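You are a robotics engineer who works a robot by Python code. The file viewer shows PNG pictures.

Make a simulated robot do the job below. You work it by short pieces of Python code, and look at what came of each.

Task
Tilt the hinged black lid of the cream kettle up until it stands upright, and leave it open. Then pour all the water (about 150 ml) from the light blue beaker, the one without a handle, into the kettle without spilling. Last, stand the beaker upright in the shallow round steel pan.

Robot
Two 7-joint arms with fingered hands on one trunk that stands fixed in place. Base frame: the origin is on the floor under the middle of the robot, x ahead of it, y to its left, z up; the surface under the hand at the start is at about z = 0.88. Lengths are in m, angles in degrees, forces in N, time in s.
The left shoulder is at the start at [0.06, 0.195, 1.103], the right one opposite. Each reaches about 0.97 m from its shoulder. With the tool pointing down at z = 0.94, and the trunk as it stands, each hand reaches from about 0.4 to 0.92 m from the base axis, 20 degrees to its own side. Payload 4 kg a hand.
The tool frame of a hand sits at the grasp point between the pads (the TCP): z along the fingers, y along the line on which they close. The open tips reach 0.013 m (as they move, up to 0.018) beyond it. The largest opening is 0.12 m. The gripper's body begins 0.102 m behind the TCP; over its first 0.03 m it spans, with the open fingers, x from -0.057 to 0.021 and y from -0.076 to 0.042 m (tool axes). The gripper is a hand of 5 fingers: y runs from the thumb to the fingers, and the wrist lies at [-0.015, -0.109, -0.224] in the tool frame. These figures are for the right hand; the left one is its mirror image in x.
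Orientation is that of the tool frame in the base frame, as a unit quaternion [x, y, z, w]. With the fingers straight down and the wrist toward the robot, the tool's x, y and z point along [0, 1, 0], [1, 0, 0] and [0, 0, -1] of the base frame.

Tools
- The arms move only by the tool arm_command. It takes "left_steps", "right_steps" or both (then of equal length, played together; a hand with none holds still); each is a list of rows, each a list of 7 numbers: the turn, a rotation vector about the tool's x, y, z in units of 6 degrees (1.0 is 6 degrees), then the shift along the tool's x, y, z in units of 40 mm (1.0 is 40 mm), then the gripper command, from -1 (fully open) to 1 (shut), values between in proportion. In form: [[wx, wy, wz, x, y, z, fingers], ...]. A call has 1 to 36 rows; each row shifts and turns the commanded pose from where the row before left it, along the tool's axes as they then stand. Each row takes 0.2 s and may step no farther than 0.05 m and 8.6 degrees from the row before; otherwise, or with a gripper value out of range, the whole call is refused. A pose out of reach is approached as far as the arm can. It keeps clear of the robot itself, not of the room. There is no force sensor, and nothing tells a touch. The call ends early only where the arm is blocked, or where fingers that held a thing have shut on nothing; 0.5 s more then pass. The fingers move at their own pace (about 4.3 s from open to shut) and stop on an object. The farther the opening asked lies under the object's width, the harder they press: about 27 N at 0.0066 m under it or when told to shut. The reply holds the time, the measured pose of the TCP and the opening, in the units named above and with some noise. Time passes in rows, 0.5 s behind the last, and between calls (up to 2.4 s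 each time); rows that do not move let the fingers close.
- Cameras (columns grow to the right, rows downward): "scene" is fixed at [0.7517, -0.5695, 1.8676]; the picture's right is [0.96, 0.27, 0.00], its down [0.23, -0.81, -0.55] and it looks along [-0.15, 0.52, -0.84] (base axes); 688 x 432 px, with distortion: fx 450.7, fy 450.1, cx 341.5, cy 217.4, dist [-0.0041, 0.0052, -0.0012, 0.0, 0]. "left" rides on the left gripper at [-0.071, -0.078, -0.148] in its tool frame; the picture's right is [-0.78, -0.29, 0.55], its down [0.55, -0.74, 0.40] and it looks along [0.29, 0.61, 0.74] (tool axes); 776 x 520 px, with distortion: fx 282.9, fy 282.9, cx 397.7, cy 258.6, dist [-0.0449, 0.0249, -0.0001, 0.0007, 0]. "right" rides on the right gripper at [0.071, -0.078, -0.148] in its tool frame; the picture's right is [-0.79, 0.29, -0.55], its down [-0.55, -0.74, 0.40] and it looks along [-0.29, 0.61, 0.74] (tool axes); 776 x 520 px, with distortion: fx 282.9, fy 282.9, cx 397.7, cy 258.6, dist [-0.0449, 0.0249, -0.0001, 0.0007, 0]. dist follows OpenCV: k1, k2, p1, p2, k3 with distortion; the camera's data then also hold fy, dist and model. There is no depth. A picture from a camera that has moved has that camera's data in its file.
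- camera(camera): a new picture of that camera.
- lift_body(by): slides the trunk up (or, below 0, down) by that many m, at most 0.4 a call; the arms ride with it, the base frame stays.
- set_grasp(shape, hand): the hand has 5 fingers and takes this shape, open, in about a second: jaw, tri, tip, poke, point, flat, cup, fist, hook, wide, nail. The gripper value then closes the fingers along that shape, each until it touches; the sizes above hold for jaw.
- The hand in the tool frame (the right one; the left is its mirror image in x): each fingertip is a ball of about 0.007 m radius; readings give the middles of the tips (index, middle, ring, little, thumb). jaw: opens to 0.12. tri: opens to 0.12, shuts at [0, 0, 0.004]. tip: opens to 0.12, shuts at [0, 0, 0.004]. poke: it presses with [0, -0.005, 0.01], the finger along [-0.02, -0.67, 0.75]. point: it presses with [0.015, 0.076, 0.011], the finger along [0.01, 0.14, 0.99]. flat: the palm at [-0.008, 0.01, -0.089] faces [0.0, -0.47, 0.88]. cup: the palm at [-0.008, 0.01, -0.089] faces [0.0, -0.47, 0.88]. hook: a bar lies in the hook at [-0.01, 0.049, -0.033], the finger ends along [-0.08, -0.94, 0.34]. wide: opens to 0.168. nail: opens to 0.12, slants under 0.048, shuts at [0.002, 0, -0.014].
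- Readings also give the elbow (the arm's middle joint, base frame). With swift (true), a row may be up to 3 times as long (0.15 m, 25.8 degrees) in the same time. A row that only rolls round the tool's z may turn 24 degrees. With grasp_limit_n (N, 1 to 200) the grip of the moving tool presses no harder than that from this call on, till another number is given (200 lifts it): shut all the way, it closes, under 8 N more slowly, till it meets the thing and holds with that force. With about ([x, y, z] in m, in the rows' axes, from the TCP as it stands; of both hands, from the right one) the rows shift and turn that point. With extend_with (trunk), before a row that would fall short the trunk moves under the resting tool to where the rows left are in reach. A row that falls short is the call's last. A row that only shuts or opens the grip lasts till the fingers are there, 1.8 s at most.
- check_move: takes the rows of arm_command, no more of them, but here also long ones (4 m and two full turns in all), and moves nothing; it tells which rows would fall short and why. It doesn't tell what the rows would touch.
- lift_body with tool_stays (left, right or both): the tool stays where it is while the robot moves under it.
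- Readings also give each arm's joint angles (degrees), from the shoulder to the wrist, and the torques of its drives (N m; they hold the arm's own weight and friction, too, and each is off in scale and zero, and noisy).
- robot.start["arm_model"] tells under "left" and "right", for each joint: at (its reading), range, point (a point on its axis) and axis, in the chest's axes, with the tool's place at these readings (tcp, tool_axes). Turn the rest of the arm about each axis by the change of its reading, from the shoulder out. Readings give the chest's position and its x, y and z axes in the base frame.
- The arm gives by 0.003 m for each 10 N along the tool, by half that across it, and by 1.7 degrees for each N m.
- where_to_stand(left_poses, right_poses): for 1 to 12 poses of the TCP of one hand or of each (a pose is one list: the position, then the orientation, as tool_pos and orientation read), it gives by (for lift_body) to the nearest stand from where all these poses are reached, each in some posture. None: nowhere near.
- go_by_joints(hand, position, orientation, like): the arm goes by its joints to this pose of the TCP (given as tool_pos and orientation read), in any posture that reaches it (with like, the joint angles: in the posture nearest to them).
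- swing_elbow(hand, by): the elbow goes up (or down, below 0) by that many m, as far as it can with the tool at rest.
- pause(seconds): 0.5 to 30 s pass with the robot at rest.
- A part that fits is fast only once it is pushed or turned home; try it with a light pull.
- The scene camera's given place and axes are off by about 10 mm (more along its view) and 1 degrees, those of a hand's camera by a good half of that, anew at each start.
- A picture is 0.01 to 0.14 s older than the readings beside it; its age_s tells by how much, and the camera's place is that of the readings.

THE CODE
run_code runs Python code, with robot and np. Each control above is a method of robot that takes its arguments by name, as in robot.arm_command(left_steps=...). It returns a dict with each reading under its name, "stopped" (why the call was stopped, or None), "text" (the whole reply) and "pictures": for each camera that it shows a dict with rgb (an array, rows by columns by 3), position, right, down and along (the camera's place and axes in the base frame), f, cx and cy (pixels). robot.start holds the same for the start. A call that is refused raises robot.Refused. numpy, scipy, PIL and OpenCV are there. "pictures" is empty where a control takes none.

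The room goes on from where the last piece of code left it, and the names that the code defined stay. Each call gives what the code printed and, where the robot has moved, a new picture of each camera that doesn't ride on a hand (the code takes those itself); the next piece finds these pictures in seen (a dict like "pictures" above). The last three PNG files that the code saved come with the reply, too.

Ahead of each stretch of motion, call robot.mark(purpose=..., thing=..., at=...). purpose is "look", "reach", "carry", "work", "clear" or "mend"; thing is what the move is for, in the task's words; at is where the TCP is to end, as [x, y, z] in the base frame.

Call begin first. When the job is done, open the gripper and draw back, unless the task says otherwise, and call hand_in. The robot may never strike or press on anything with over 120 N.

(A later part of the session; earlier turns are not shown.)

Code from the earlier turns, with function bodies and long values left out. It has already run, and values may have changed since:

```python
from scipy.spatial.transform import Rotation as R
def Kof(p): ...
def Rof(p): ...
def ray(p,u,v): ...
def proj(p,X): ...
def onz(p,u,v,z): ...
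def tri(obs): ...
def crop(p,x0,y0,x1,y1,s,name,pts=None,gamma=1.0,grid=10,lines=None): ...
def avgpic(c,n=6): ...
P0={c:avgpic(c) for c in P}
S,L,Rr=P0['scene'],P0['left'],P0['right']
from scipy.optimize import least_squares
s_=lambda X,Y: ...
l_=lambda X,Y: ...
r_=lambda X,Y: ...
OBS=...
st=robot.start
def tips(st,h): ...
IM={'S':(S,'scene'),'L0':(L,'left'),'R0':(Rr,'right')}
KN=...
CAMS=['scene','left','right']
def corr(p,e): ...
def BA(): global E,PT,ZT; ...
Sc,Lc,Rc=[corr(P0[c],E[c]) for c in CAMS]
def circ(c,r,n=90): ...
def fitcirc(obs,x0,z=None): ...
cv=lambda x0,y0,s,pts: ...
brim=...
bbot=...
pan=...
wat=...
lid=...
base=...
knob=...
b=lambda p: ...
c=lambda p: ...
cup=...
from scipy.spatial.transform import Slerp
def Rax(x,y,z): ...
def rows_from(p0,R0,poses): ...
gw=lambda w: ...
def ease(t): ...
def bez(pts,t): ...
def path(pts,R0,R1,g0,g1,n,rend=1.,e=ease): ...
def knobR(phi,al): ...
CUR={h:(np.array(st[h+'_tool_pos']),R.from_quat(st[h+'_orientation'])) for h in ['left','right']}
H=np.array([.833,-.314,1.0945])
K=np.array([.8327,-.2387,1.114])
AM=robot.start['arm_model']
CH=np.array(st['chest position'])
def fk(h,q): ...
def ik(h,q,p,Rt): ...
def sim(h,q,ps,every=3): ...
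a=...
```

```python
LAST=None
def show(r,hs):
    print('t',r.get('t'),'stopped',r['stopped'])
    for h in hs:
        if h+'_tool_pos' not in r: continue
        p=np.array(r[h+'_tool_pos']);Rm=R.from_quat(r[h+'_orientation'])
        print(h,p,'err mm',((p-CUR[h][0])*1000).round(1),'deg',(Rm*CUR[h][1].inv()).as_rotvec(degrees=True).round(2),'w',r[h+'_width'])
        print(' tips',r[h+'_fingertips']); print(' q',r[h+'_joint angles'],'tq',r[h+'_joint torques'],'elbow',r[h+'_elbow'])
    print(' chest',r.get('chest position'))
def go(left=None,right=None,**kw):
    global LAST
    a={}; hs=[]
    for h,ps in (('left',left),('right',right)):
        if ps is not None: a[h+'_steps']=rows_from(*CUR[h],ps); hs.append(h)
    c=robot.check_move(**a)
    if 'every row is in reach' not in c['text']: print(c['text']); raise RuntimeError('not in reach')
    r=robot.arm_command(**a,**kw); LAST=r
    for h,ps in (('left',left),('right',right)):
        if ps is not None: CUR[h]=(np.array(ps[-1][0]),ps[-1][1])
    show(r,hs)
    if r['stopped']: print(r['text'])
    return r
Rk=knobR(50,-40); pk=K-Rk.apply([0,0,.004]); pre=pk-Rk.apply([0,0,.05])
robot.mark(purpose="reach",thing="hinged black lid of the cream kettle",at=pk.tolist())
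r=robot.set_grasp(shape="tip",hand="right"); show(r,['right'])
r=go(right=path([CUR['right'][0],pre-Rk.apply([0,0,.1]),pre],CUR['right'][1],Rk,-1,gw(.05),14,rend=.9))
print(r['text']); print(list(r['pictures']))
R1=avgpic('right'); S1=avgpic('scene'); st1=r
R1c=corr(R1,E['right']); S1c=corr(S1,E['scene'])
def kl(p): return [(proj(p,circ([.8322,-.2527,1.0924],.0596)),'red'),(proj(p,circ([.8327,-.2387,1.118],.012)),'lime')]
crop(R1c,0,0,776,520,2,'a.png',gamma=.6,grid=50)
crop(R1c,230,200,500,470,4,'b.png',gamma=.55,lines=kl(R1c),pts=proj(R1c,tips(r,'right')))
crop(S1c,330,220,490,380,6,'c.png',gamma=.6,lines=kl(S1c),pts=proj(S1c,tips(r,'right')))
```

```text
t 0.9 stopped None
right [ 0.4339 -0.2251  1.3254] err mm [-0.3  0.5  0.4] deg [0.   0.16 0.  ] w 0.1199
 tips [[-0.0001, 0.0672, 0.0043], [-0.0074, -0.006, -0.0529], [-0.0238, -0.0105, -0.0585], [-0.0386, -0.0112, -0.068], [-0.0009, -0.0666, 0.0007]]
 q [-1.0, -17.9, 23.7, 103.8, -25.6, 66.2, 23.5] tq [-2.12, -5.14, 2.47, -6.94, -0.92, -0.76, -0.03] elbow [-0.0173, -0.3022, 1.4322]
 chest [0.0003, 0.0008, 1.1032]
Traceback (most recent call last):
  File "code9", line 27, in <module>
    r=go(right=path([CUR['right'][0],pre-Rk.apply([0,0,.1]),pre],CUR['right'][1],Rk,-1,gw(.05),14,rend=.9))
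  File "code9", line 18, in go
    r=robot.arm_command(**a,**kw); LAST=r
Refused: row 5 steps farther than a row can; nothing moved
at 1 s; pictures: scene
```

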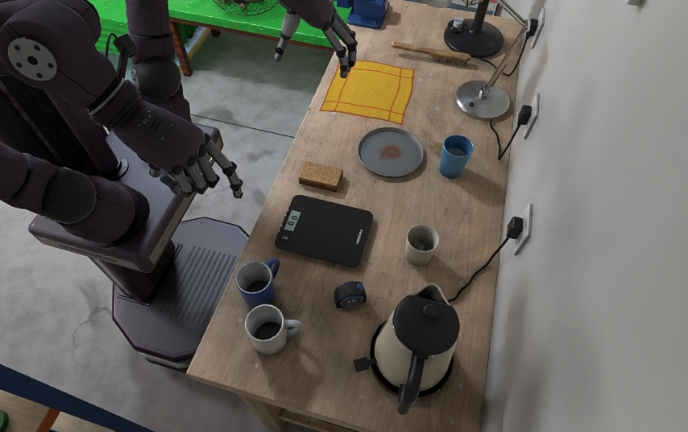

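```python
def path(pts,R0,R1,g0,g1,n,rend=1.,e=ease):
    sl=Slerp([0,1],R.concatenate([R0,R1])); out=[]
    ts=np.linspace(0,1,200); B=np.array([bez(pts,t) for t in ts]); s=np.r_[0,np.cumsum(np.linalg.norm(np.diff(B,axis=0),axis=1)+1e-12)]; s/=s[-1]
    for i in range(1,n+1):
        t=i/n; out.append((bez(pts,np.interp(e(t),s,ts)),sl(e(min(1,t/rend))),g0+(g1-g0)*min(1,t/rend)))
    return out
r=go(right=path([CUR['right'][0],pre-Rk.apply([0,0,.1]),pre],CUR['right'][1],Rk,-.8,gw(.05),15,rend=.9))
print(r['text']); print(list(r['pictures']))
R1=avgpic('right'); S1=avgpic('scene'); st1=r
R1c=corr(R1,E['right']); S1c=corr(S1,E['scene'])
def kl(p): return [(proj(p,circ([.8322,-.2527,1.0924],.0596)),'red'),(proj(p,circ([.8327,-.2387,1.118],.012)),'lime')]
crop(R1c,0,0,776,520,2,'a.png',gamma=.6,grid=50)
crop(R1c,230,200,500,470,4,'b.png',gamma=.55,lines=kl(R1c),pts=proj(R1c,tips(r,'right')))
crop(S1c,330,220,490,380,6,'c.png',gamma=.6,lines=kl(S1c),pts=proj(S1c,tips(r,'right')))
```

```text
t 5.1 stopped None
right [ 0.8061 -0.2175  1.1557] err mm [-0.  -1.1  0.3] deg [-0.04 -0.06  0.05] w 0.0523
 tips [[0.0005, 0.0317, 0.0051], [-0.0078, -0.0077, -0.056], [-0.0242, -0.01, -0.0665], [-0.0387, -0.0113, -0.0737], [0.0004, -0.0332, 0.003]]
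 q [4.2, 31.6, 21.1, 82.4, -58.2, 26.8, -20.7] tq [-9.43, -22.51, 5.57, -6.79, -0.83, -0.7, 0.09] elbow [0.276, -0.2929, 1.3633]
 chest [0.0026, -0.0006, 1.1033]
t: 5.1
left_tool_pos: [0.5065, 0.1121, 1.3015]
left_orientation: [0.706, 0.708, -0.001, -0.001]
left_width: 0.1198
left_shape: jaw
left_fingertips: [[-0.0059, 0.0667, 0.0049], [0.0108, 0.067, 0.0049], [0.0278, 0.0674, -0.0001], [0.0436, 0.0695, -0.0177], [0.0003, -0.0663, 0.002]]
left_joint angles: [-36.6, -1.3, 2.5, 100.7, -40.5, 65.6, 44.7]
left_joint torques: [-3.32, -6.17, 3.65, -8.78, -1.55, -0.67, 0.05]
left_elbow: [0.0823, 0.3005, 1.4401]
right_tool_pos: [0.8061, -0.2175, 1.1557]
right_orientation: [0.321, 0.883, -0.117, 0.322]
right_width: 0.0523
right_shape: tip
right_fingertips: [[0.0005, 0.0317, 0.0051], [-0.0078, -0.0077, -0.056], [-0.0242, -0.01, -0.0665], [-0.0387, -0.0113, -0.0737], [0.0004, -0.0332, 0.003]]
right_joint angles: [4.2, 31.6, 21.1, 82.4, -58.2, 26.8, -20.7]
right_joint torques: [-9.43, -22.51, 5.57, -6.79, -0.83, -0.7, 0.09]
right_elbow: [0.276, -0.2929, 1.3633]
right joints allow a turn about the tool's z of: [0.0, -50.0]
trunk travel left (down, up): [-0.525, 0.065]
chest position: [0.0026, -0.0006, 1.1033]
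chest axes: [[1.0, 0.0, -0.0018], [0.0, 1.0, 0.0001], [0.0018, -0.0001, 1.0]]
[]
at 5 s; pictures: scene, a.png, b.png, c.png
```

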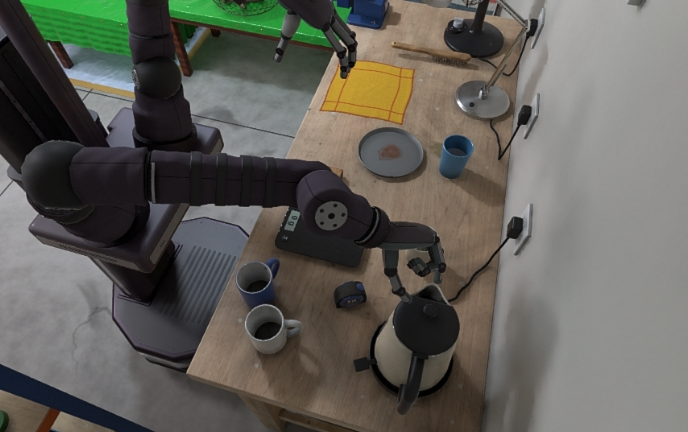

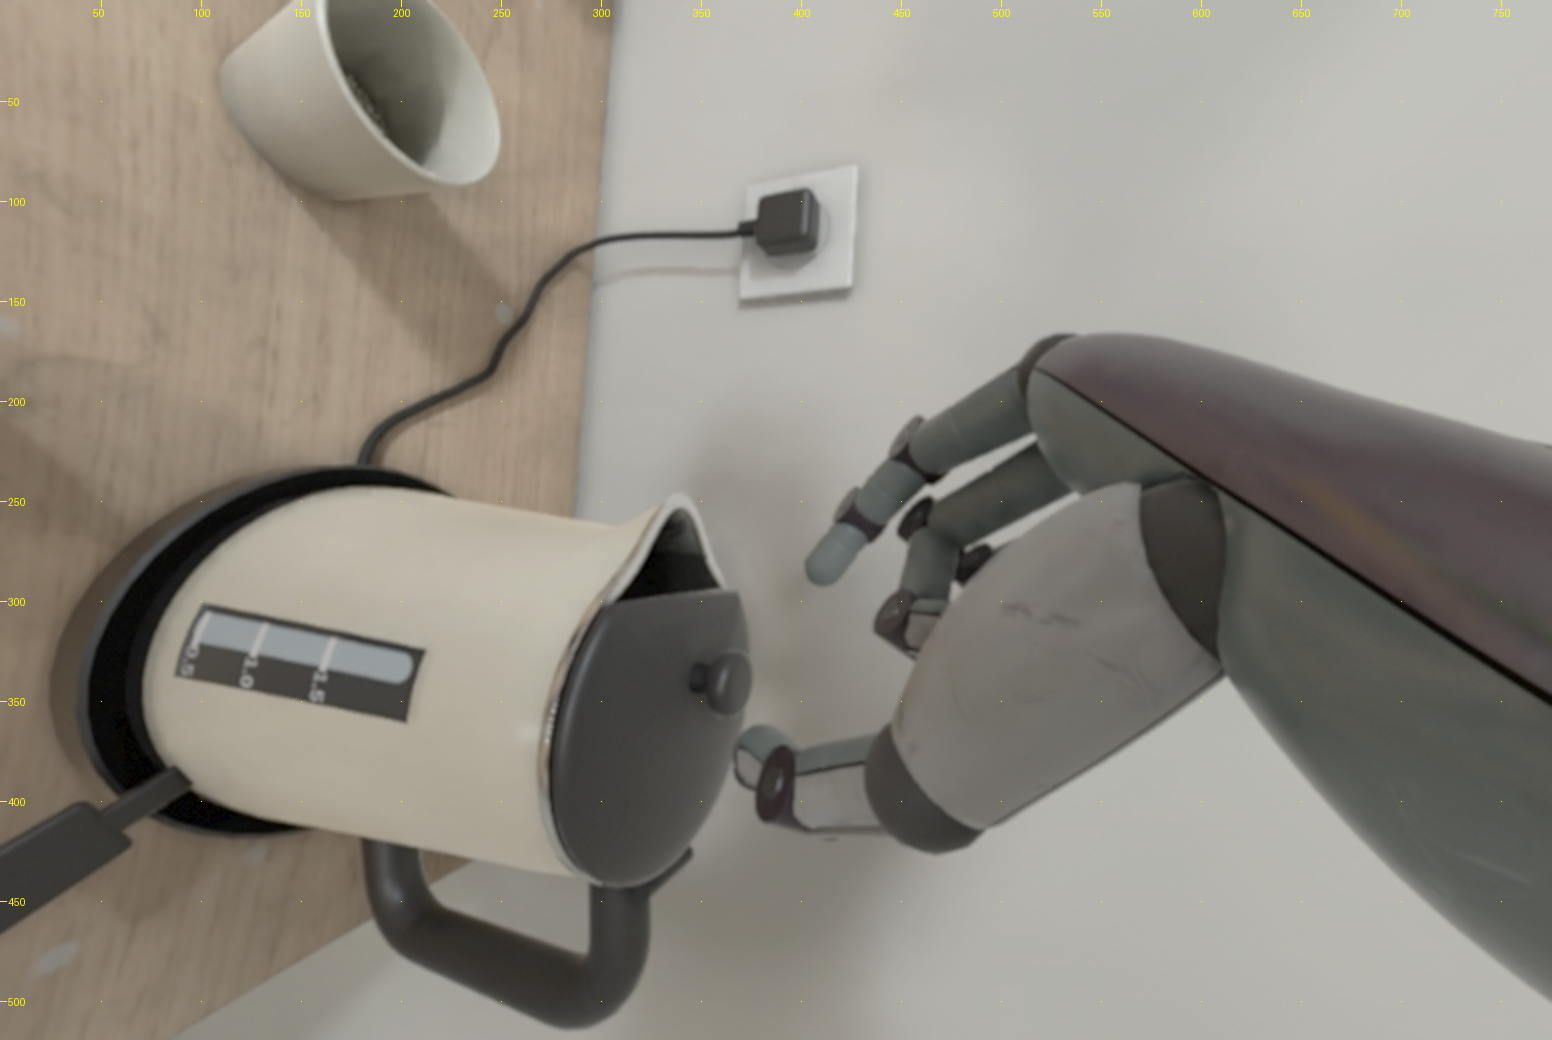

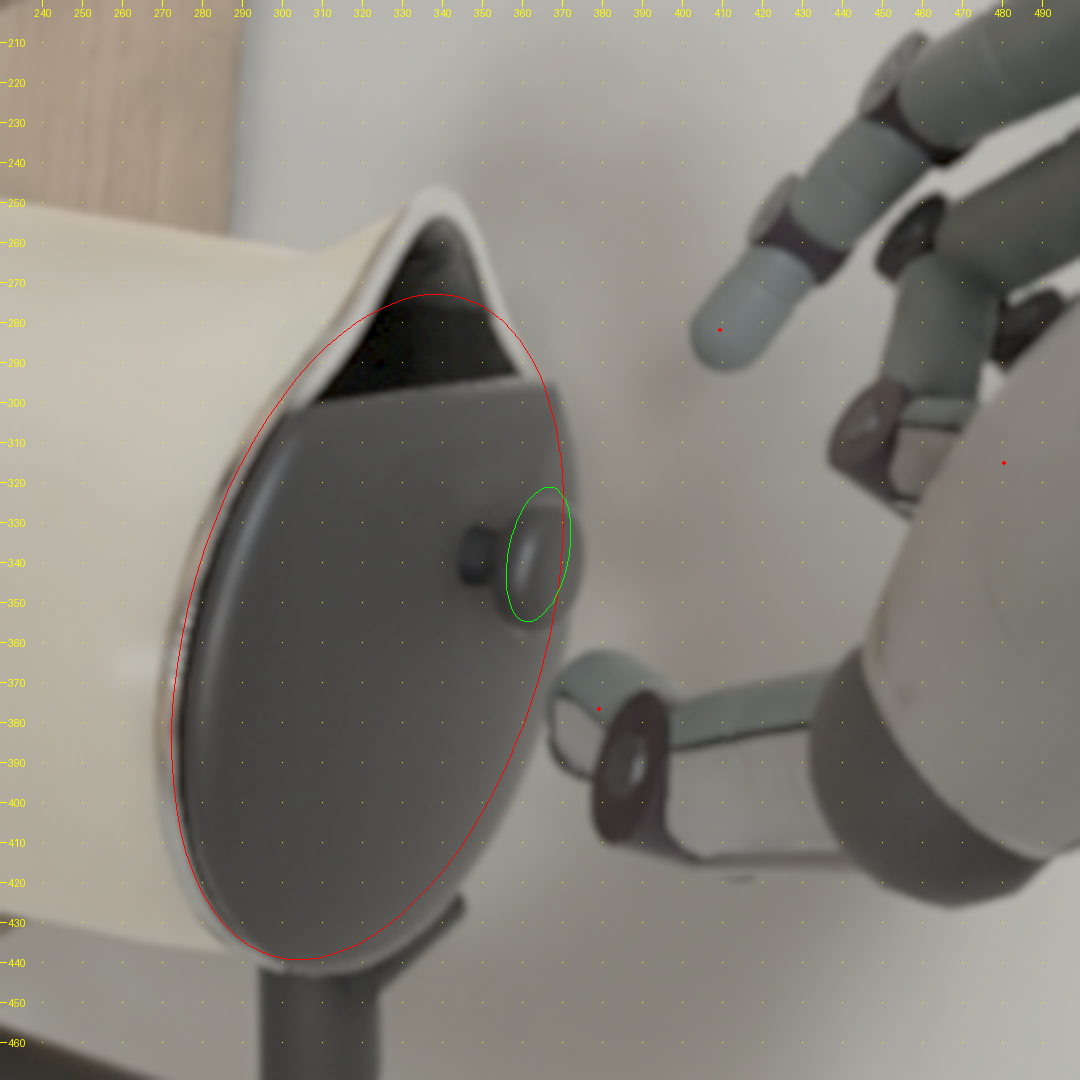

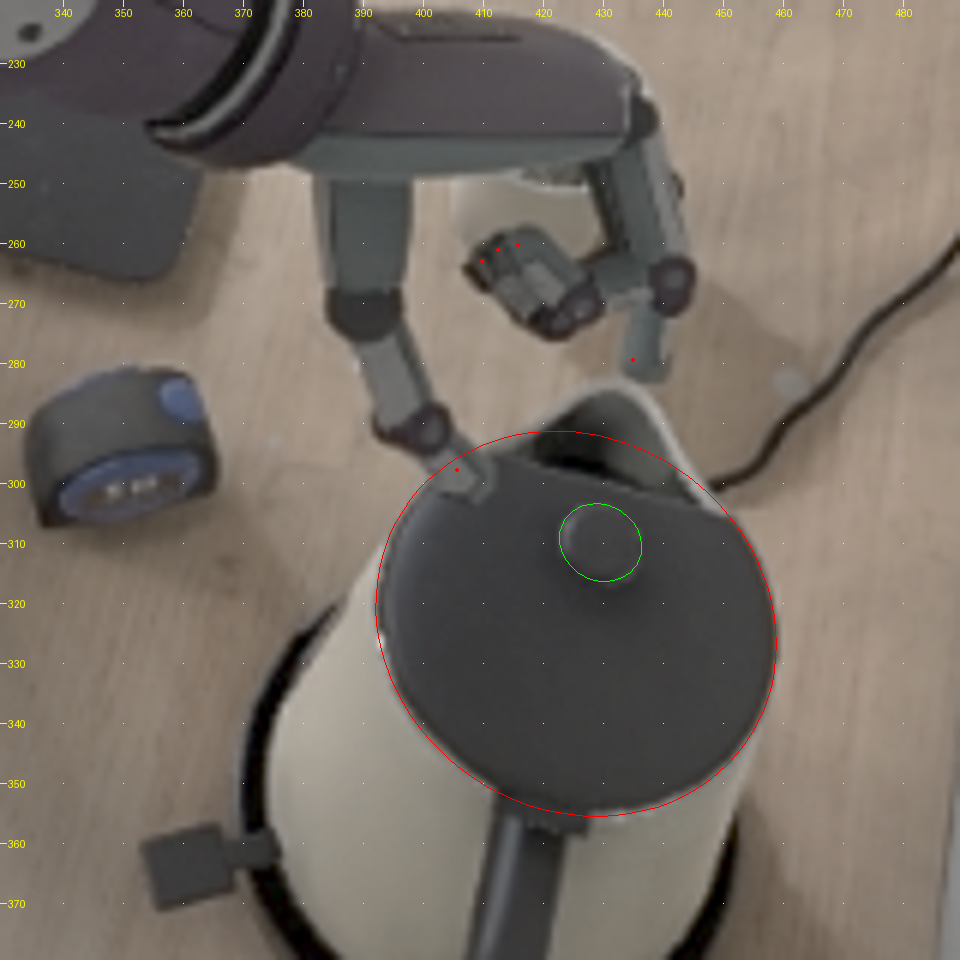

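```python
IM['R1']=(R1,'right')
q_=lambda X,Y:('R1',X/2-.5,Y/2-.5)
OBS['knob']=[('S',429.6,310.2),('L0',591,35.7),('R0',403.7,176),('R1',363.7,341.2)]
OBS['c1'].append(('R1',301,301.5)); OBS['c2'].append(('R1',368,295))
OBS['w1'].append(q_(426,650));OBS['w2'].append(q_(406,723));OBS['w3'].append(q_(202,603))
OBS['so1'].append(q_(852,288));OBS['so2'].append(q_(858,166));OBS['t_d1'].append(q_(504,315));OBS['t_d5'].append(q_(55,959))
OBS['t_d7']=[('S',460,385.3),q_(255,853)]
OBS['hingeF']=[('S',427.5,356.7),('L0',636.5,6.3),('R0',426.7,201),('R1',343,425)]
t1=tips(st1,'right')
KN+=[('R1',t1[0],411,282.7,1.5),('R1',t1[4],380,376,2),('S',t1[0],437,279.3,1),('S',t1[4],407,298.3,1)]
BA()
for n in ['knob','c1','c2','hingeF']: print(n,PT[n])
Sc,Lc,Rc=[corr(P0[c],E[c]) for c in CAMS]; R1c=corr(R1,E['right'])
print('hinge',onz(Sc,427.5,356.7,PT['hingeF'][2]),onz(Sc,412,353,PT['hingeF'][2]))
d=ray(R1c,347.5,338.5); print('stem foot',R1c['position']+d*(PT['knob'][0]-R1c['position'][0])/d[0])
a=lambda p:(Sc,cv(340,270,7,p)); b=lambda p:(Lc,cv(530,0,6,p)); c=lambda p:(R1c,cv(230,200,4,p))
lid=fitcirc([a([(430,212),(385,290),(372,350),(400,470),(480,553),(660,595),(780,540),(837,400),(815,300)]),b([(220,255),(350,150),(500,85),(650,53),(753,130),(700,270),(560,372),(430,432)]),c([(240,480),(190,620),(177,760),(200,890),(310,962),(440,890),(530,720),(577,500)])],[.83,-.26,1.09,.06]);print(lid)
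crop(R1c,270,300,390,470,7,'b.png',gamma=.5,lines=[(proj(R1c,circ(lid[0][:3],lid[0][3])),'red'),(proj(R1c,[PT['hingeF'],PT['hingeF']-[.027,0,0]]),'lime')],pts=proj(R1c,PT['knob']))
```

```text
knob R0 [0.8 1.5]
c1 L0 [1.6 0.5]
c1 R0 [-1.5  2.8]
t_d7 S [-72.5  13.4]
known S [0.3 0.1]
known S [-0.1 -0.2]
known S [-0.1  0.7]
known L0 [-0.8  0.7]
known L0 [0.3 1.2]
known L0 [-0.9  1.3]
known L0 [-1.  -1.3]
known R0 [ 0.9 -0.7]
known R0 [-1.2  0.8]
known R0 [-1.   1.2]
known R0 [0. 0.]
known R0 [4.6 0.1]
known R1 [-1.1 -0.3]
known R1 [0.5 0.7]
known S [-0.7  0. ]
known S [ 0.  -0.4]
scene [-0.9 -2.   1.9] [-0.05  0.8  -0.3 ]
left [-2.1  5.9  1.7] [0.08 0.05 0.24]
right [-5.9  2.   9.8] [-0.02  0.26  0.18]
ZT 0.8817725180227773 177.36113897322699
knob [ 0.8303 -0.2402  1.1183]
c1 [ 0.7914 -0.2105  1.0932]
c2 [ 0.8682 -0.2114  1.0988]
hingeF [ 0.8435 -0.314   1.097 ]
hinge [ 0.8432 -0.3146  1.097 ] [ 0.8166 -0.3156  1.097 ]
stem foot [ 0.8303 -0.2405  1.1045]
(array([ 0.83  , -0.253 ,  1.0951,  0.0596]), np.float64(0.003267924795717657))
at 5 s; pictures: b.png
```

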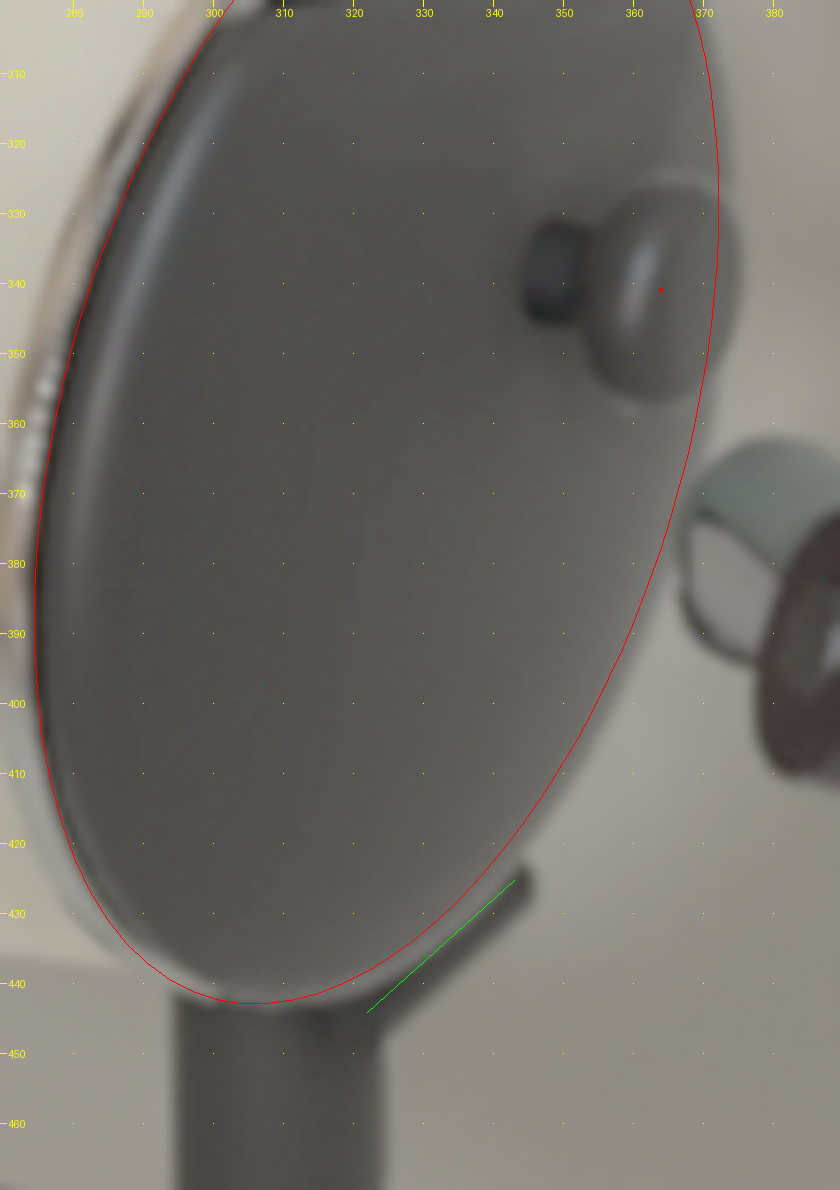

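```python
OBS['t_d7']=[('S',387.5,399.7),q_(255,853),('L0',663,113.5)]
OBS['c1']=[o for o in OBS['c1'] if o[0]!='R0']
OBS['knob']=[o for o in OBS['knob'] if o[0]!='R0']
BA()
for n in ['knob','c1','c2','hingeF']: print(n,PT[n])
Sc,Lc,Rc=[corr(P0[c],E[c]) for c in CAMS]; R1c=corr(R1,E['right'])
print('hinge',onz(Sc,427.5,356.7,PT['hingeF'][2]),onz(Sc,412,353,PT['hingeF'][2]))
d=ray(R1c,347.5,338.5); print('stem foot',R1c['position']+d*(PT['knob'][0]-R1c['position'][0])/d[0])
lid=fitcirc([a([(430,212),(385,290),(372,350),(400,470),(480,553),(660,595),(780,540),(837,400),(815,300)]),b([(220,255),(350,150),(500,85),(650,53),(753,130),(700,270),(560,372),(430,432)]),(R1c,cv(230,200,4,[(240,480),(190,620),(177,760),(200,890),(310,962),(440,890),(530,720),(577,500)]))],[.83,-.26,1.09,.06]);print(lid)
print('spout',tri([(Sc,432,282.5),(Lc,549.5,84),(Rc,372,164),(R1c,339,246)]),'handle',onz(Sc,410,396,1.085))
```

```text
c1 L0 [1.6 0.8]
known S [0.4 0. ]
known S [ 0.  -0.2]
known S [-0.1  0.5]
known L0 [-0.9  0.5]
known L0 [0.3 1. ]
known L0 [-0.9  1.2]
known L0 [-1.2 -1.9]
known R0 [ 1.  -0.5]
known R0 [-1.2  0.9]
known R0 [-1.   1.4]
known R0 [-0.   0.2]
known R0 [ 4.9 -0.5]
known R1 [-1.  -0.2]
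known R1 [0.7 0.5]
known S [-0.6  0.1]
known S [ 0.1 -0.4]
scene [-0.6 -1.5  2.2] [-0.02  0.77 -0.32]
left [-2.1  6.   1.4] [0.06 0.05 0.26]
right [-6.1  1.9  9.3] [-0.03  0.28  0.13]
ZT 0.881368802690334 27.94356966770428
knob [ 0.8301 -0.2404  1.1182]
c1 [ 0.7911 -0.2105  1.0925]
c2 [ 0.8679 -0.2113  1.0989]
hingeF [ 0.8432 -0.314   1.0971]
hinge [ 0.8431 -0.3145  1.0971] [ 0.8165 -0.3155  1.0971]
stem foot [ 0.8301 -0.2406  1.1044]
(array([ 0.8298, -0.253 ,  1.095 ,  0.0597]), np.float64(0.0033531125392899097))
spout (array([ 0.829 , -0.1727,  1.094 ]), [array([ 0.6, -0.4]), array([1. , 0.1]), array([-0.7,  0.2]), array([1.6, 1.1])]) handle [ 0.8277 -0.3825  1.085 ]
at 5 s; pictures: none, as the robot has not moved
```

```python
H=np.array([.830,-.3152,1.096]); K=np.array([.8305,-.2401,1.1155]); pk=K-Rk.apply([0,-.0005,.004])
robot.mark(purpose="reach",thing="knob of the kettle's hinged black lid",at=pk.tolist())
r=go(right=path([CUR['right'][0],pk],Rk,Rk,gw(.05),gw(.036),5))
def look_r(r,box=(300,230,520,470),sbox=(350,240,490,380)):
    global Rn,Sn,Ln
    Rn=corr(avgpic('right',3),E['right']); Sn=corr(avgpic('scene',3),E['scene']); Ln=corr(avgpic('left',3),E['left'])
    crop(Rn,*box,4,'a.png',gamma=.55,pts=proj(Rn,tips(r,'right')),grid=20)
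    crop(Sn,*sbox,6,'b.png',gamma=.55,pts=proj(Sn,tips(r,'right')))
    crop(Ln,520,0,720,190,4,'c.png',gamma=.55,pts=proj(Ln,tips(r,'right')))
look_r(r)
```

```text
t 6.6 stopped None
right [ 0.8275 -0.2388  1.1188] err mm [-1.4 -0.7  0.2] deg [0.08 0.28 0.04] w 0.0359
 tips [[-0.0002, 0.0247, 0.0051], [-0.0078, -0.0066, -0.0555], [-0.0242, -0.01, -0.0665], [-0.0374, -0.0109, -0.0733], [0.0003, -0.0254, 0.0044]]
 q [6.6, 36.0, 20.4, 79.5, -58.3, 23.8, -23.1] tq [-8.81, -23.27, 5.98, -7.16, -0.85, -0.83, -0.01] elbow [0.2951, -0.2991, 1.3467]
 chest [0.0028, -0.0007, 1.1033]
at 7 s; pictures: scene, a.png, b.png, c.png
```

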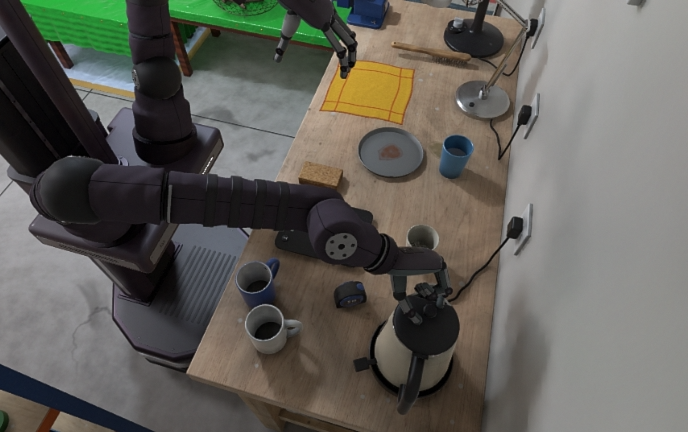

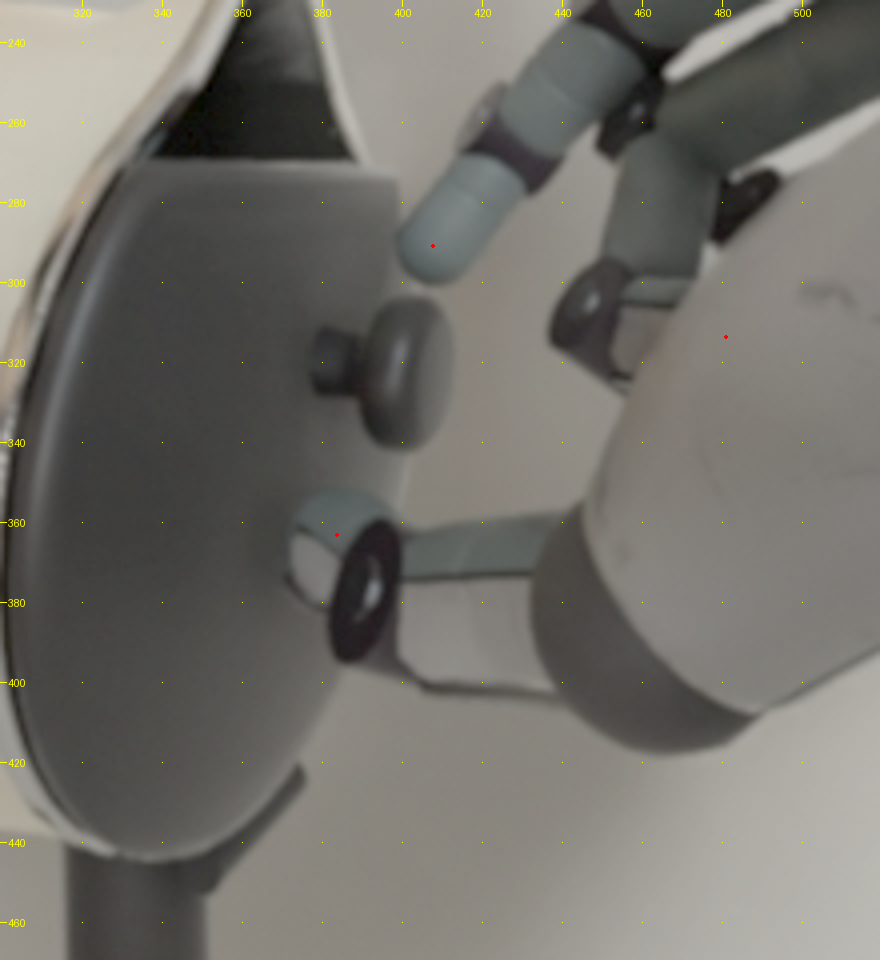

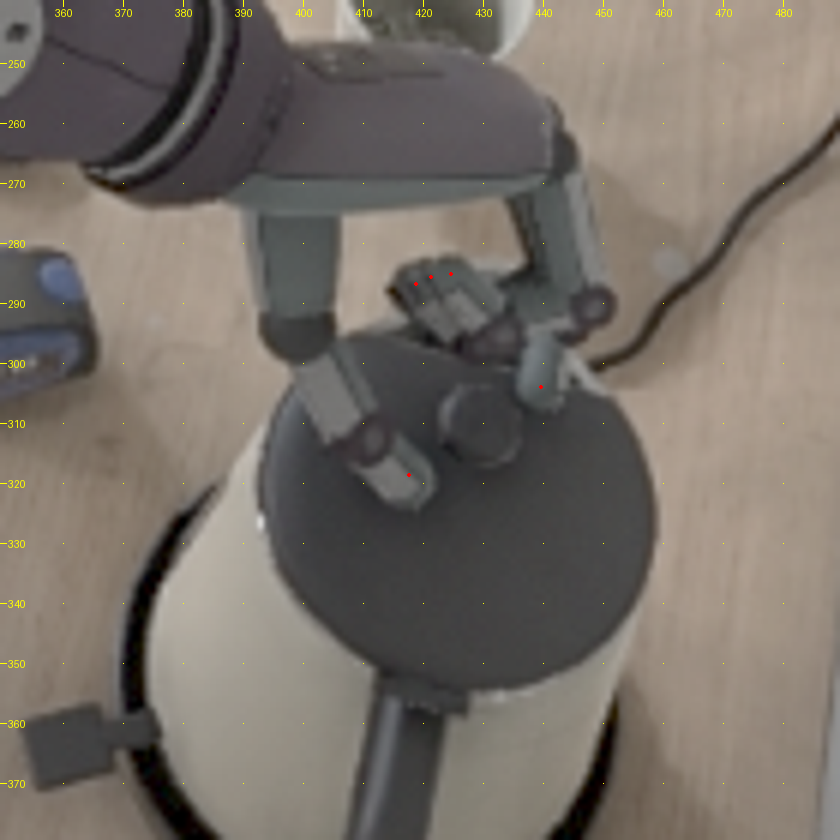

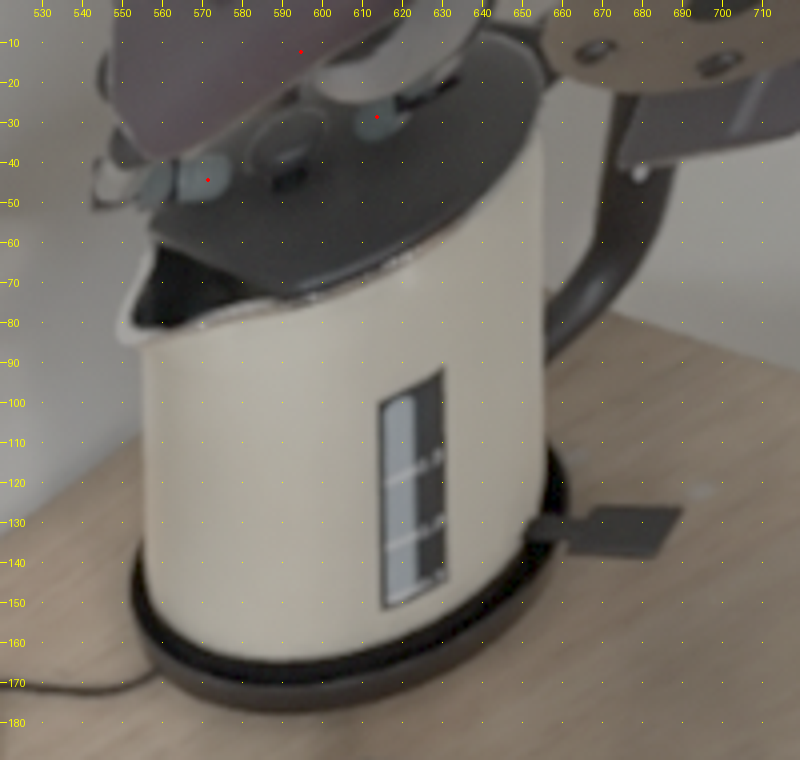

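```python
print(tri([(Rn,401,322.7),(Sn,429.6,310.2),(Ln,591,35.7)]), tips(r,'right')[[0,4]].mean(0))
print('hinge',tri([(Rn,374,423),(Sn,427.5,356.7),(Ln,636.5,6.3)]))
robot.mark(purpose="work",thing="hinged black lid of the cream kettle",at=pk.tolist())
pk2=pk+[.0008,.0005,0]
r=go(right=[(pk2,Rk,gw(.02)),(pk2,Rk,1.)],grasp_limit_n=8)
look_r(r); Rg=Rn
```

```text
(array([ 0.8301, -0.24  ,  1.1177]), [array([0.1, 0.1]), array([-0.1,  0.1]), array([-0.2,  0. ])]) [ 0.8296 -0.241   1.1151]
hinge (array([ 0.8433, -0.3139,  1.0967]), [array([-1.2,  1.4]), array([ 0.2, -0.3]), array([-0.5, -0.2])])
t 8.5 stopped None
right [ 0.8288 -0.2385  1.1183] err mm [-0.9 -0.9 -0.3] deg [0.08 0.28 0.04] w 0.0209
 tips [[0.0001, 0.0166, 0.0039], [-0.0084, -0.0063, -0.0688], [-0.0242, -0.0079, -0.0765], [-0.0368, -0.0082, -0.082], [0.0001, -0.0176, 0.0026]]
 q [6.5, 36.0, 20.4, 79.4, -58.4, 23.9, -23.1] tq [-10.24, -24.27, 5.81, -7.1, -0.84, -0.81, 0.07] elbow [0.2938, -0.2973, 1.3465]
 chest [0.0028, -0.0007, 1.1032]
at 9 s; pictures: scene, a.png, b.png, c.png
```

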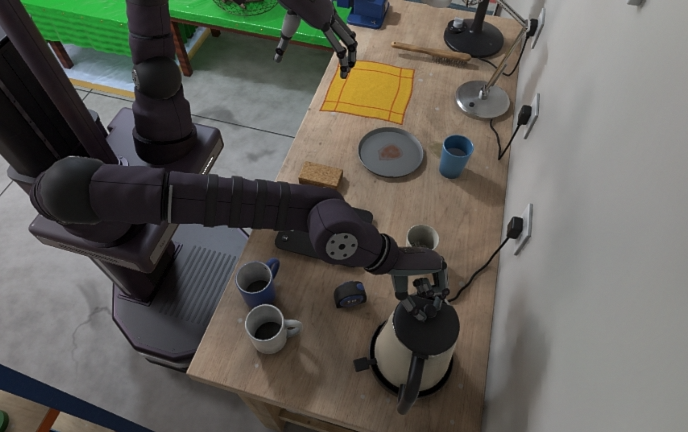

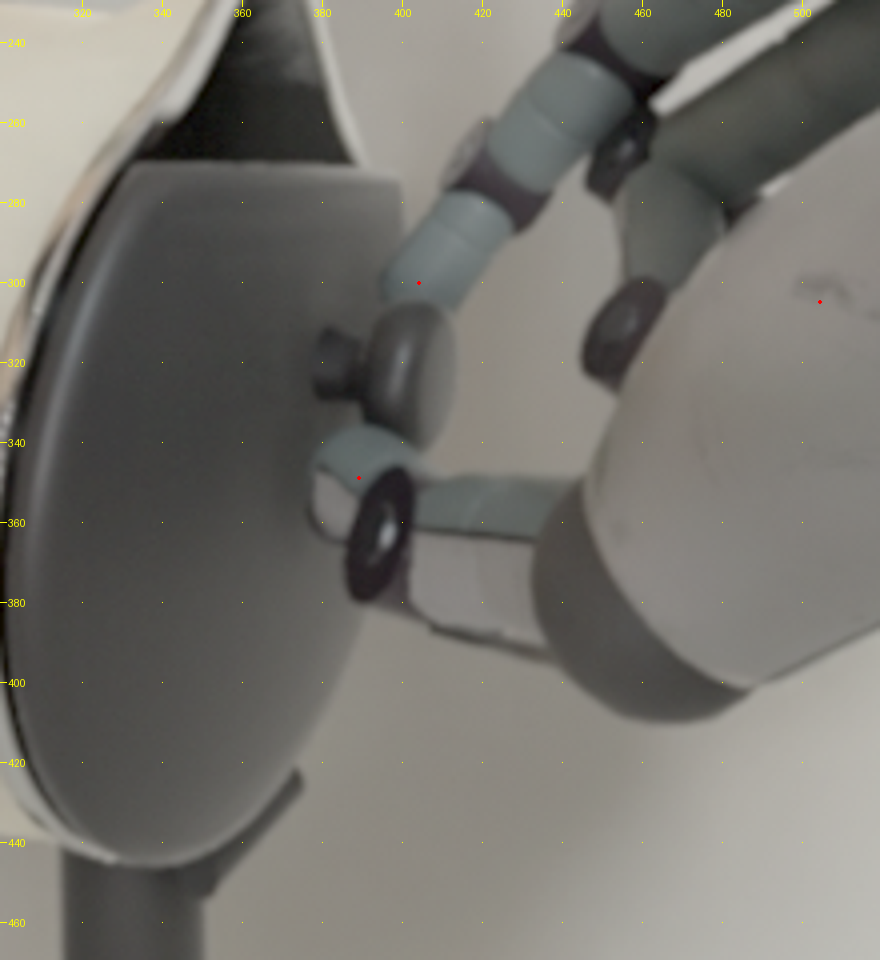

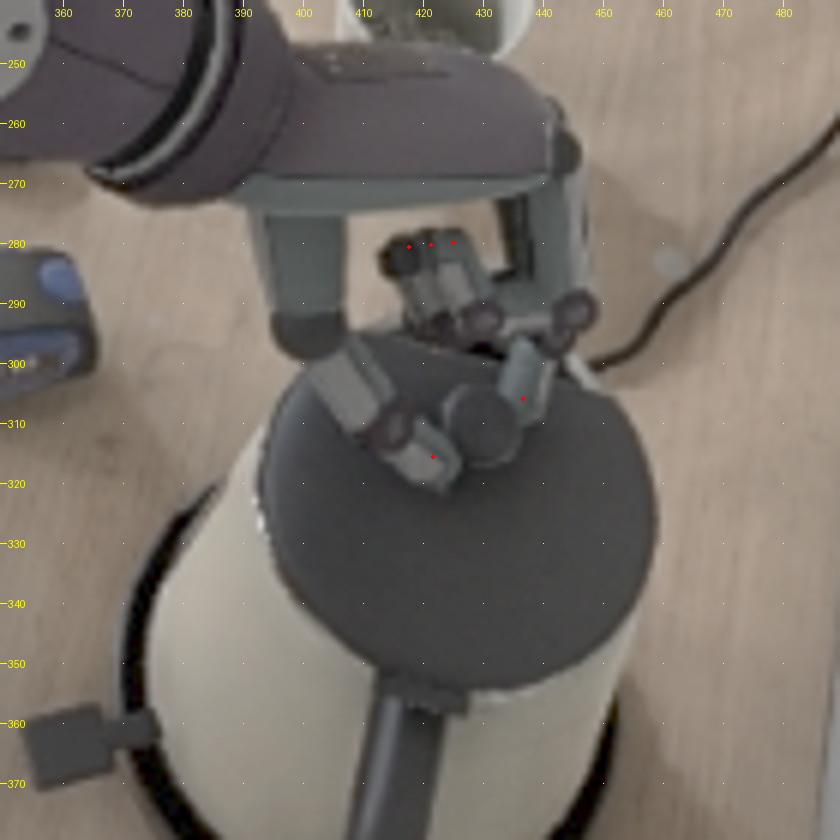

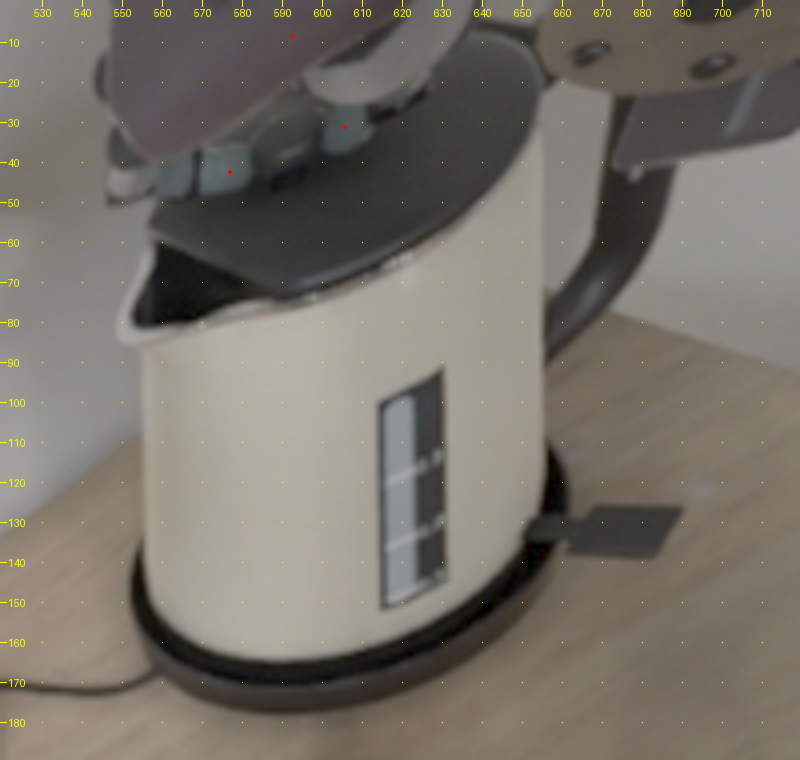

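```python
H=np.array([.830,-.3148,1.0963])
def lidpose(a):
    Q=R.from_rotvec([a,0,0],degrees=True); return (H+Q.apply(pk2-H),Q*Rk,1.)
robot.mark(purpose="work",thing="hinged black lid of the cream kettle",at=lidpose(90)[0].tolist())
r=go(right=[lidpose(a) for a in [2,6,11,17,23,29,35,41,45]])
look_r(r,box=(150,150,520,500),sbox=(350,250,490,410))
```

```text
t 11.0 stopped None
right [ 0.8279 -0.2769  1.167 ] err mm [-1.8 -1.   0.3] deg [ 0.1   0.1  -0.11] w 0.0184
 tips [[0.0009, 0.0158, 0.0049], [-0.0079, -0.004, -0.0693], [-0.0235, -0.006, -0.0775], [-0.0381, -0.0076, -0.0849], [-0.001, -0.0184, 0.0041]]
 q [37.0, 45.9, 62.4, 61.7, -21.5, 33.9, -46.6] tq [-11.39, -27.82, 11.66, -4.22, 0.1, -1.23, 0.09] elbow [0.293, -0.3972, 1.2782]
 chest [0.0024, -0.0004, 1.1024]
at 11 s; pictures: scene, a.png, b.png, c.png
```

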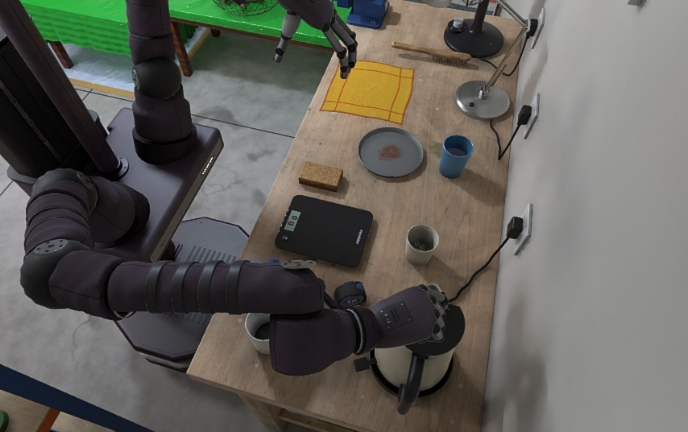

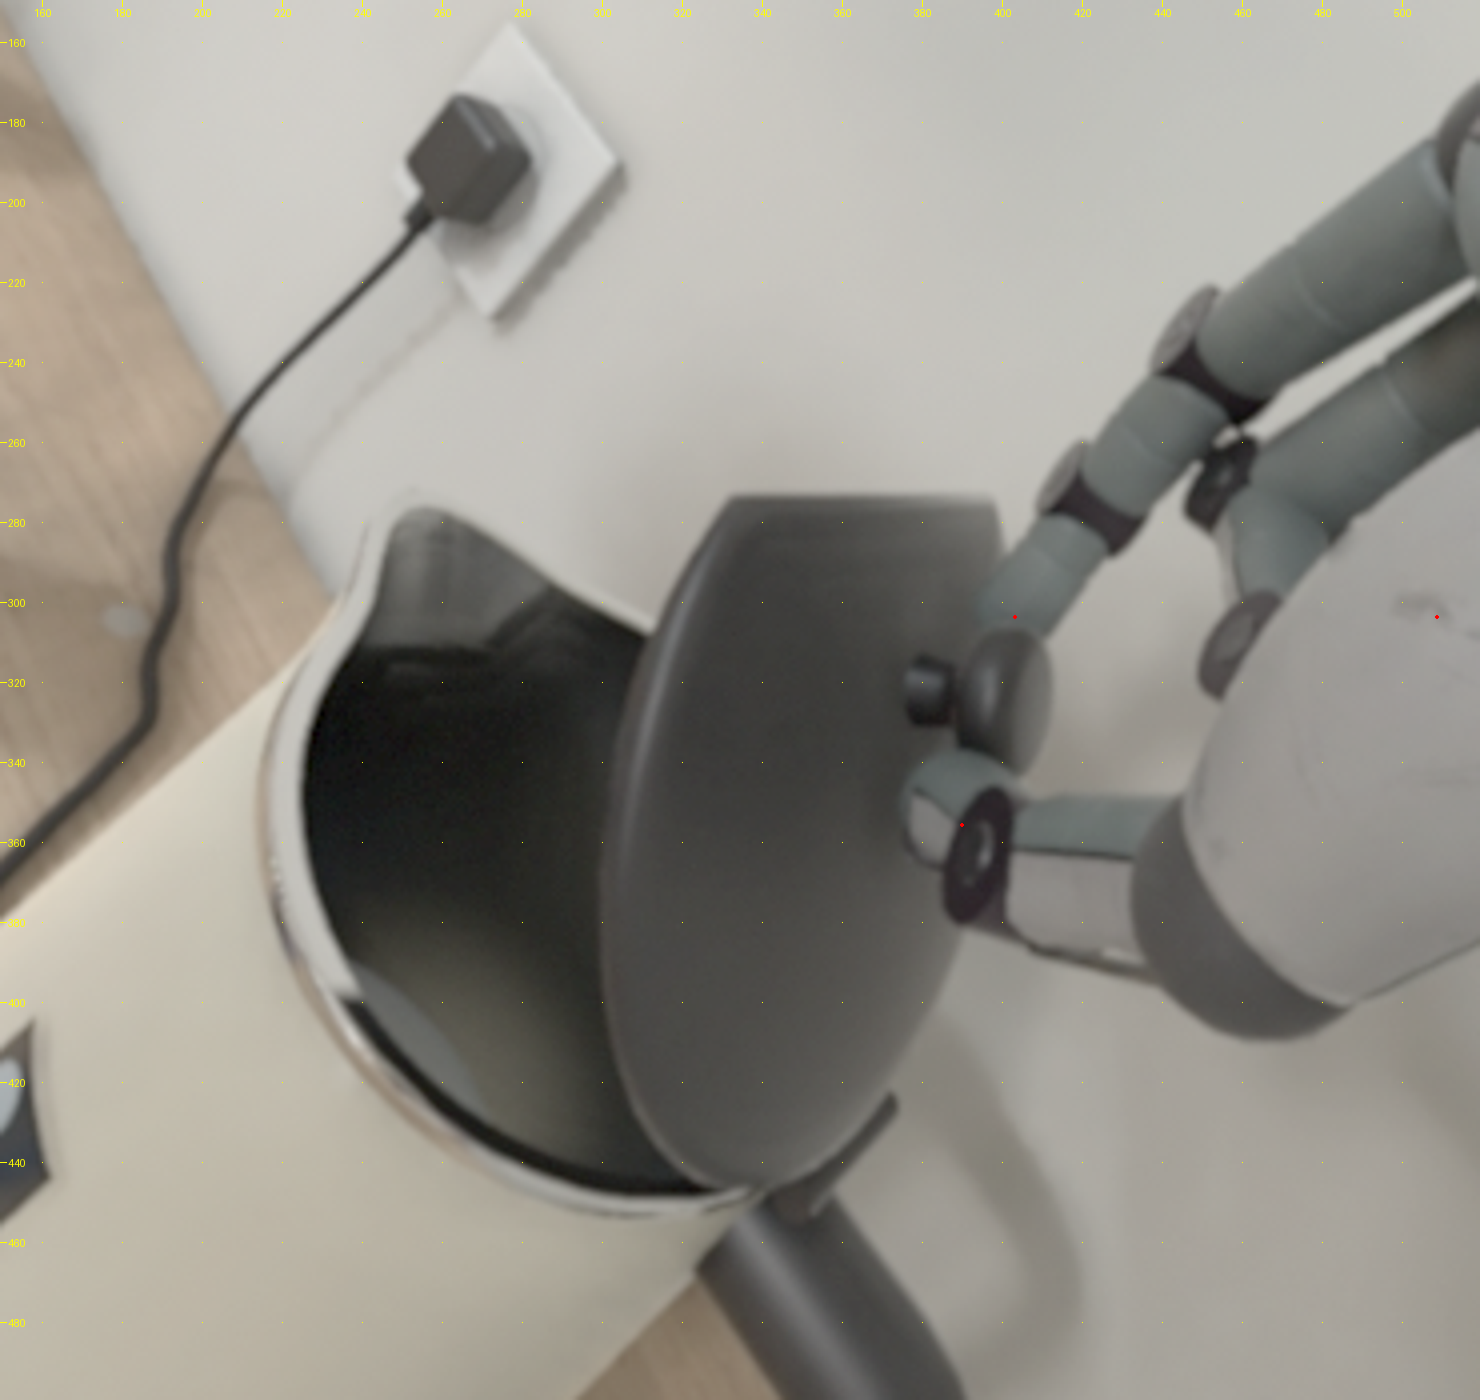

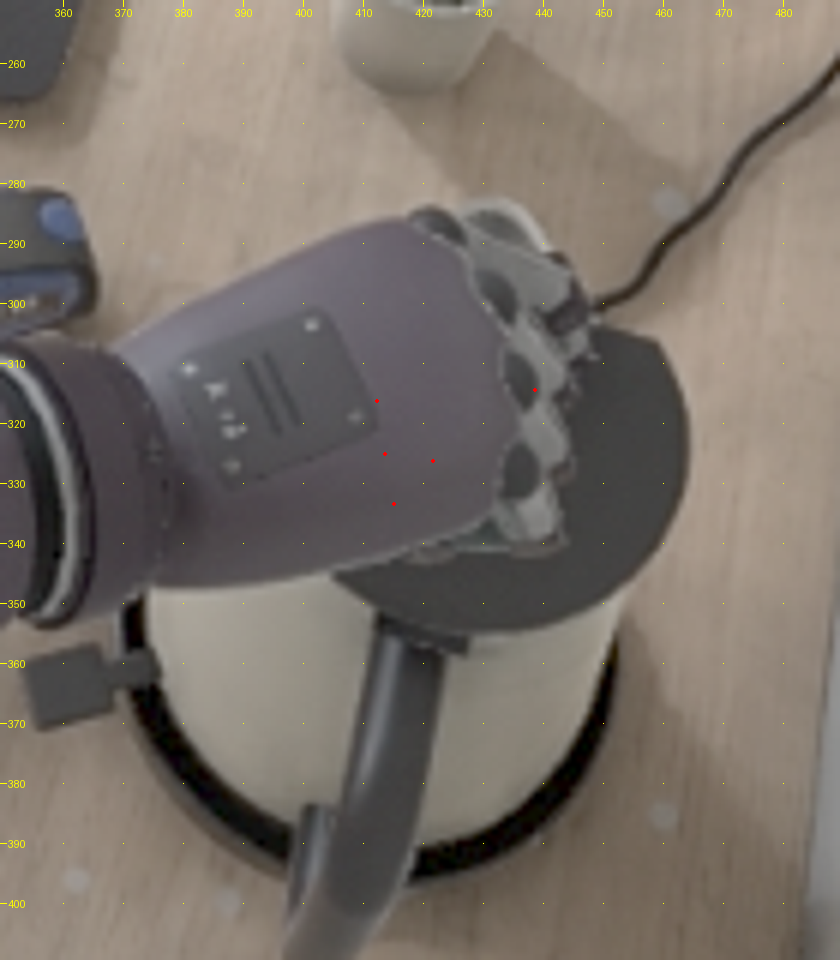

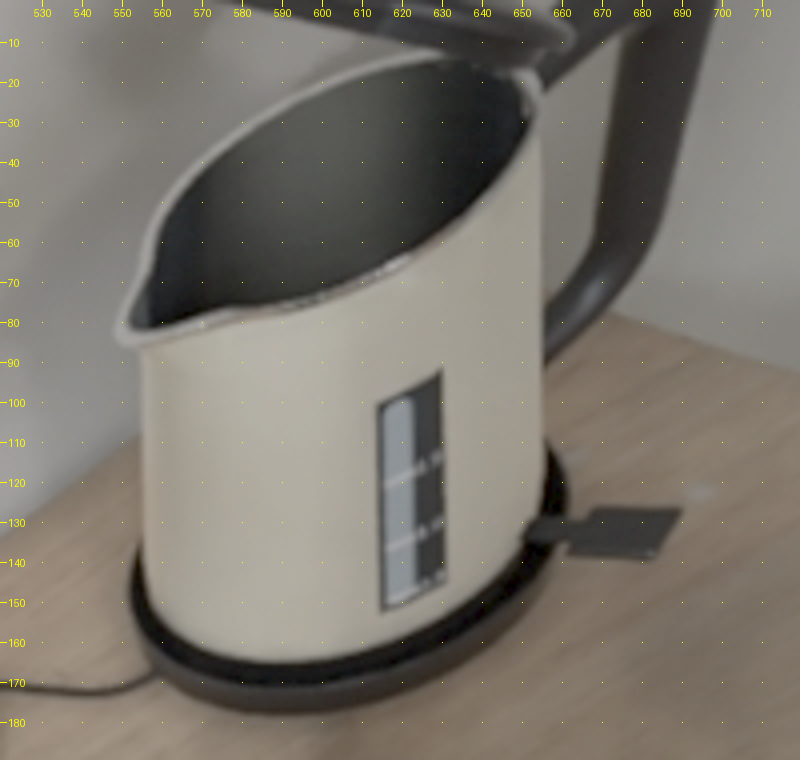

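```python
r=go(right=[lidpose(a) for a in [49,55,61,67,73,79,84,88,91,92]])
look_r(r,box=(150,200,520,520),sbox=(350,250,490,410))
```

```text
t 13.5 stopped stopped in row 10 (right hand): the held thing left the tool; the commanded pose is now the measured one
right [ 0.8287 -0.3416  1.1743] err mm [-1.  -1.9  1.6] deg [-0.02 -0.03  0.06] w 0.0125
 tips [[0.0009, 0.0062, 0.0027], [-0.0091, -0.0049, -0.0696], [-0.0235, -0.006, -0.0775], [-0.0381, -0.0076, -0.0849], [0.0013, -0.0071, 0.0016]]
 q [49.1, 66.8, 87.6, 46.7, -2.7, 42.7, -49.2] tq [-9.41, -27.73, 9.58, 0.21, 0.71, -0.21, -0.03] elbow [0.2992, -0.4459, 1.1564]
 chest [0.0021, -0.0006, 1.1023]
t: 13.5
left_tool_pos: [0.5057, 0.11, 1.301]
left_orientation: [0.706, 0.708, -0.001, -0.001]
left_width: 0.1198
left_shape: jaw
left_fingertips: [[-0.0059, 0.0667, 0.0049], [0.0108, 0.067, 0.0049], [0.0278, 0.0674, -0.0001], [0.0436, 0.0695, -0.0177], [0.0003, -0.0663, 0.002]]
left_joint angles: [-36.6, -1.3, 2.5, 100.7, -40.5, 65.6, 44.6]
left_joint torques: [-3.1, -6.62, 3.54, -9.05, -1.54, -0.61, 0.02]
left_elbow: [0.0828, 0.2993, 1.4415]
right_tool_pos: [0.8287, -0.3416, 1.1743]
right_orientation: [0.454, 0.698, 0.554, -0.008]
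right_width: 0.0125
right_shape: tip
right_fingertips: [[0.0009, 0.0062, 0.0027], [-0.0091, -0.0049, -0.0696], [-0.0235, -0.006, -0.0775], [-0.0381, -0.0076, -0.0849], [0.0013, -0.0071, 0.0016]]
right_joint angles: [49.1, 66.8, 87.6, 46.7, -2.7, 42.7, -49.2]
right_joint torques: [-9.41, -27.73, 9.58, 0.21, 0.71, -0.21, -0.03]
right_elbow: [0.2992, -0.4459, 1.1564]
right joints allow a turn about the tool's z of: [110.0, -10.0]
trunk travel left (down, up): [-0.525, 0.065]
chest position: [0.0021, -0.0006, 1.1023]
chest axes: [[1.0, -0.0001, -0.0019], [0.0001, 1.0, 0.001], [0.0019, -0.001, 1.0]]
stopped in row 10 (right hand): the held thing left the tool; the commanded pose is now the measured one
at 14 s; pictures: scene, a.png, b.png, c.png
```

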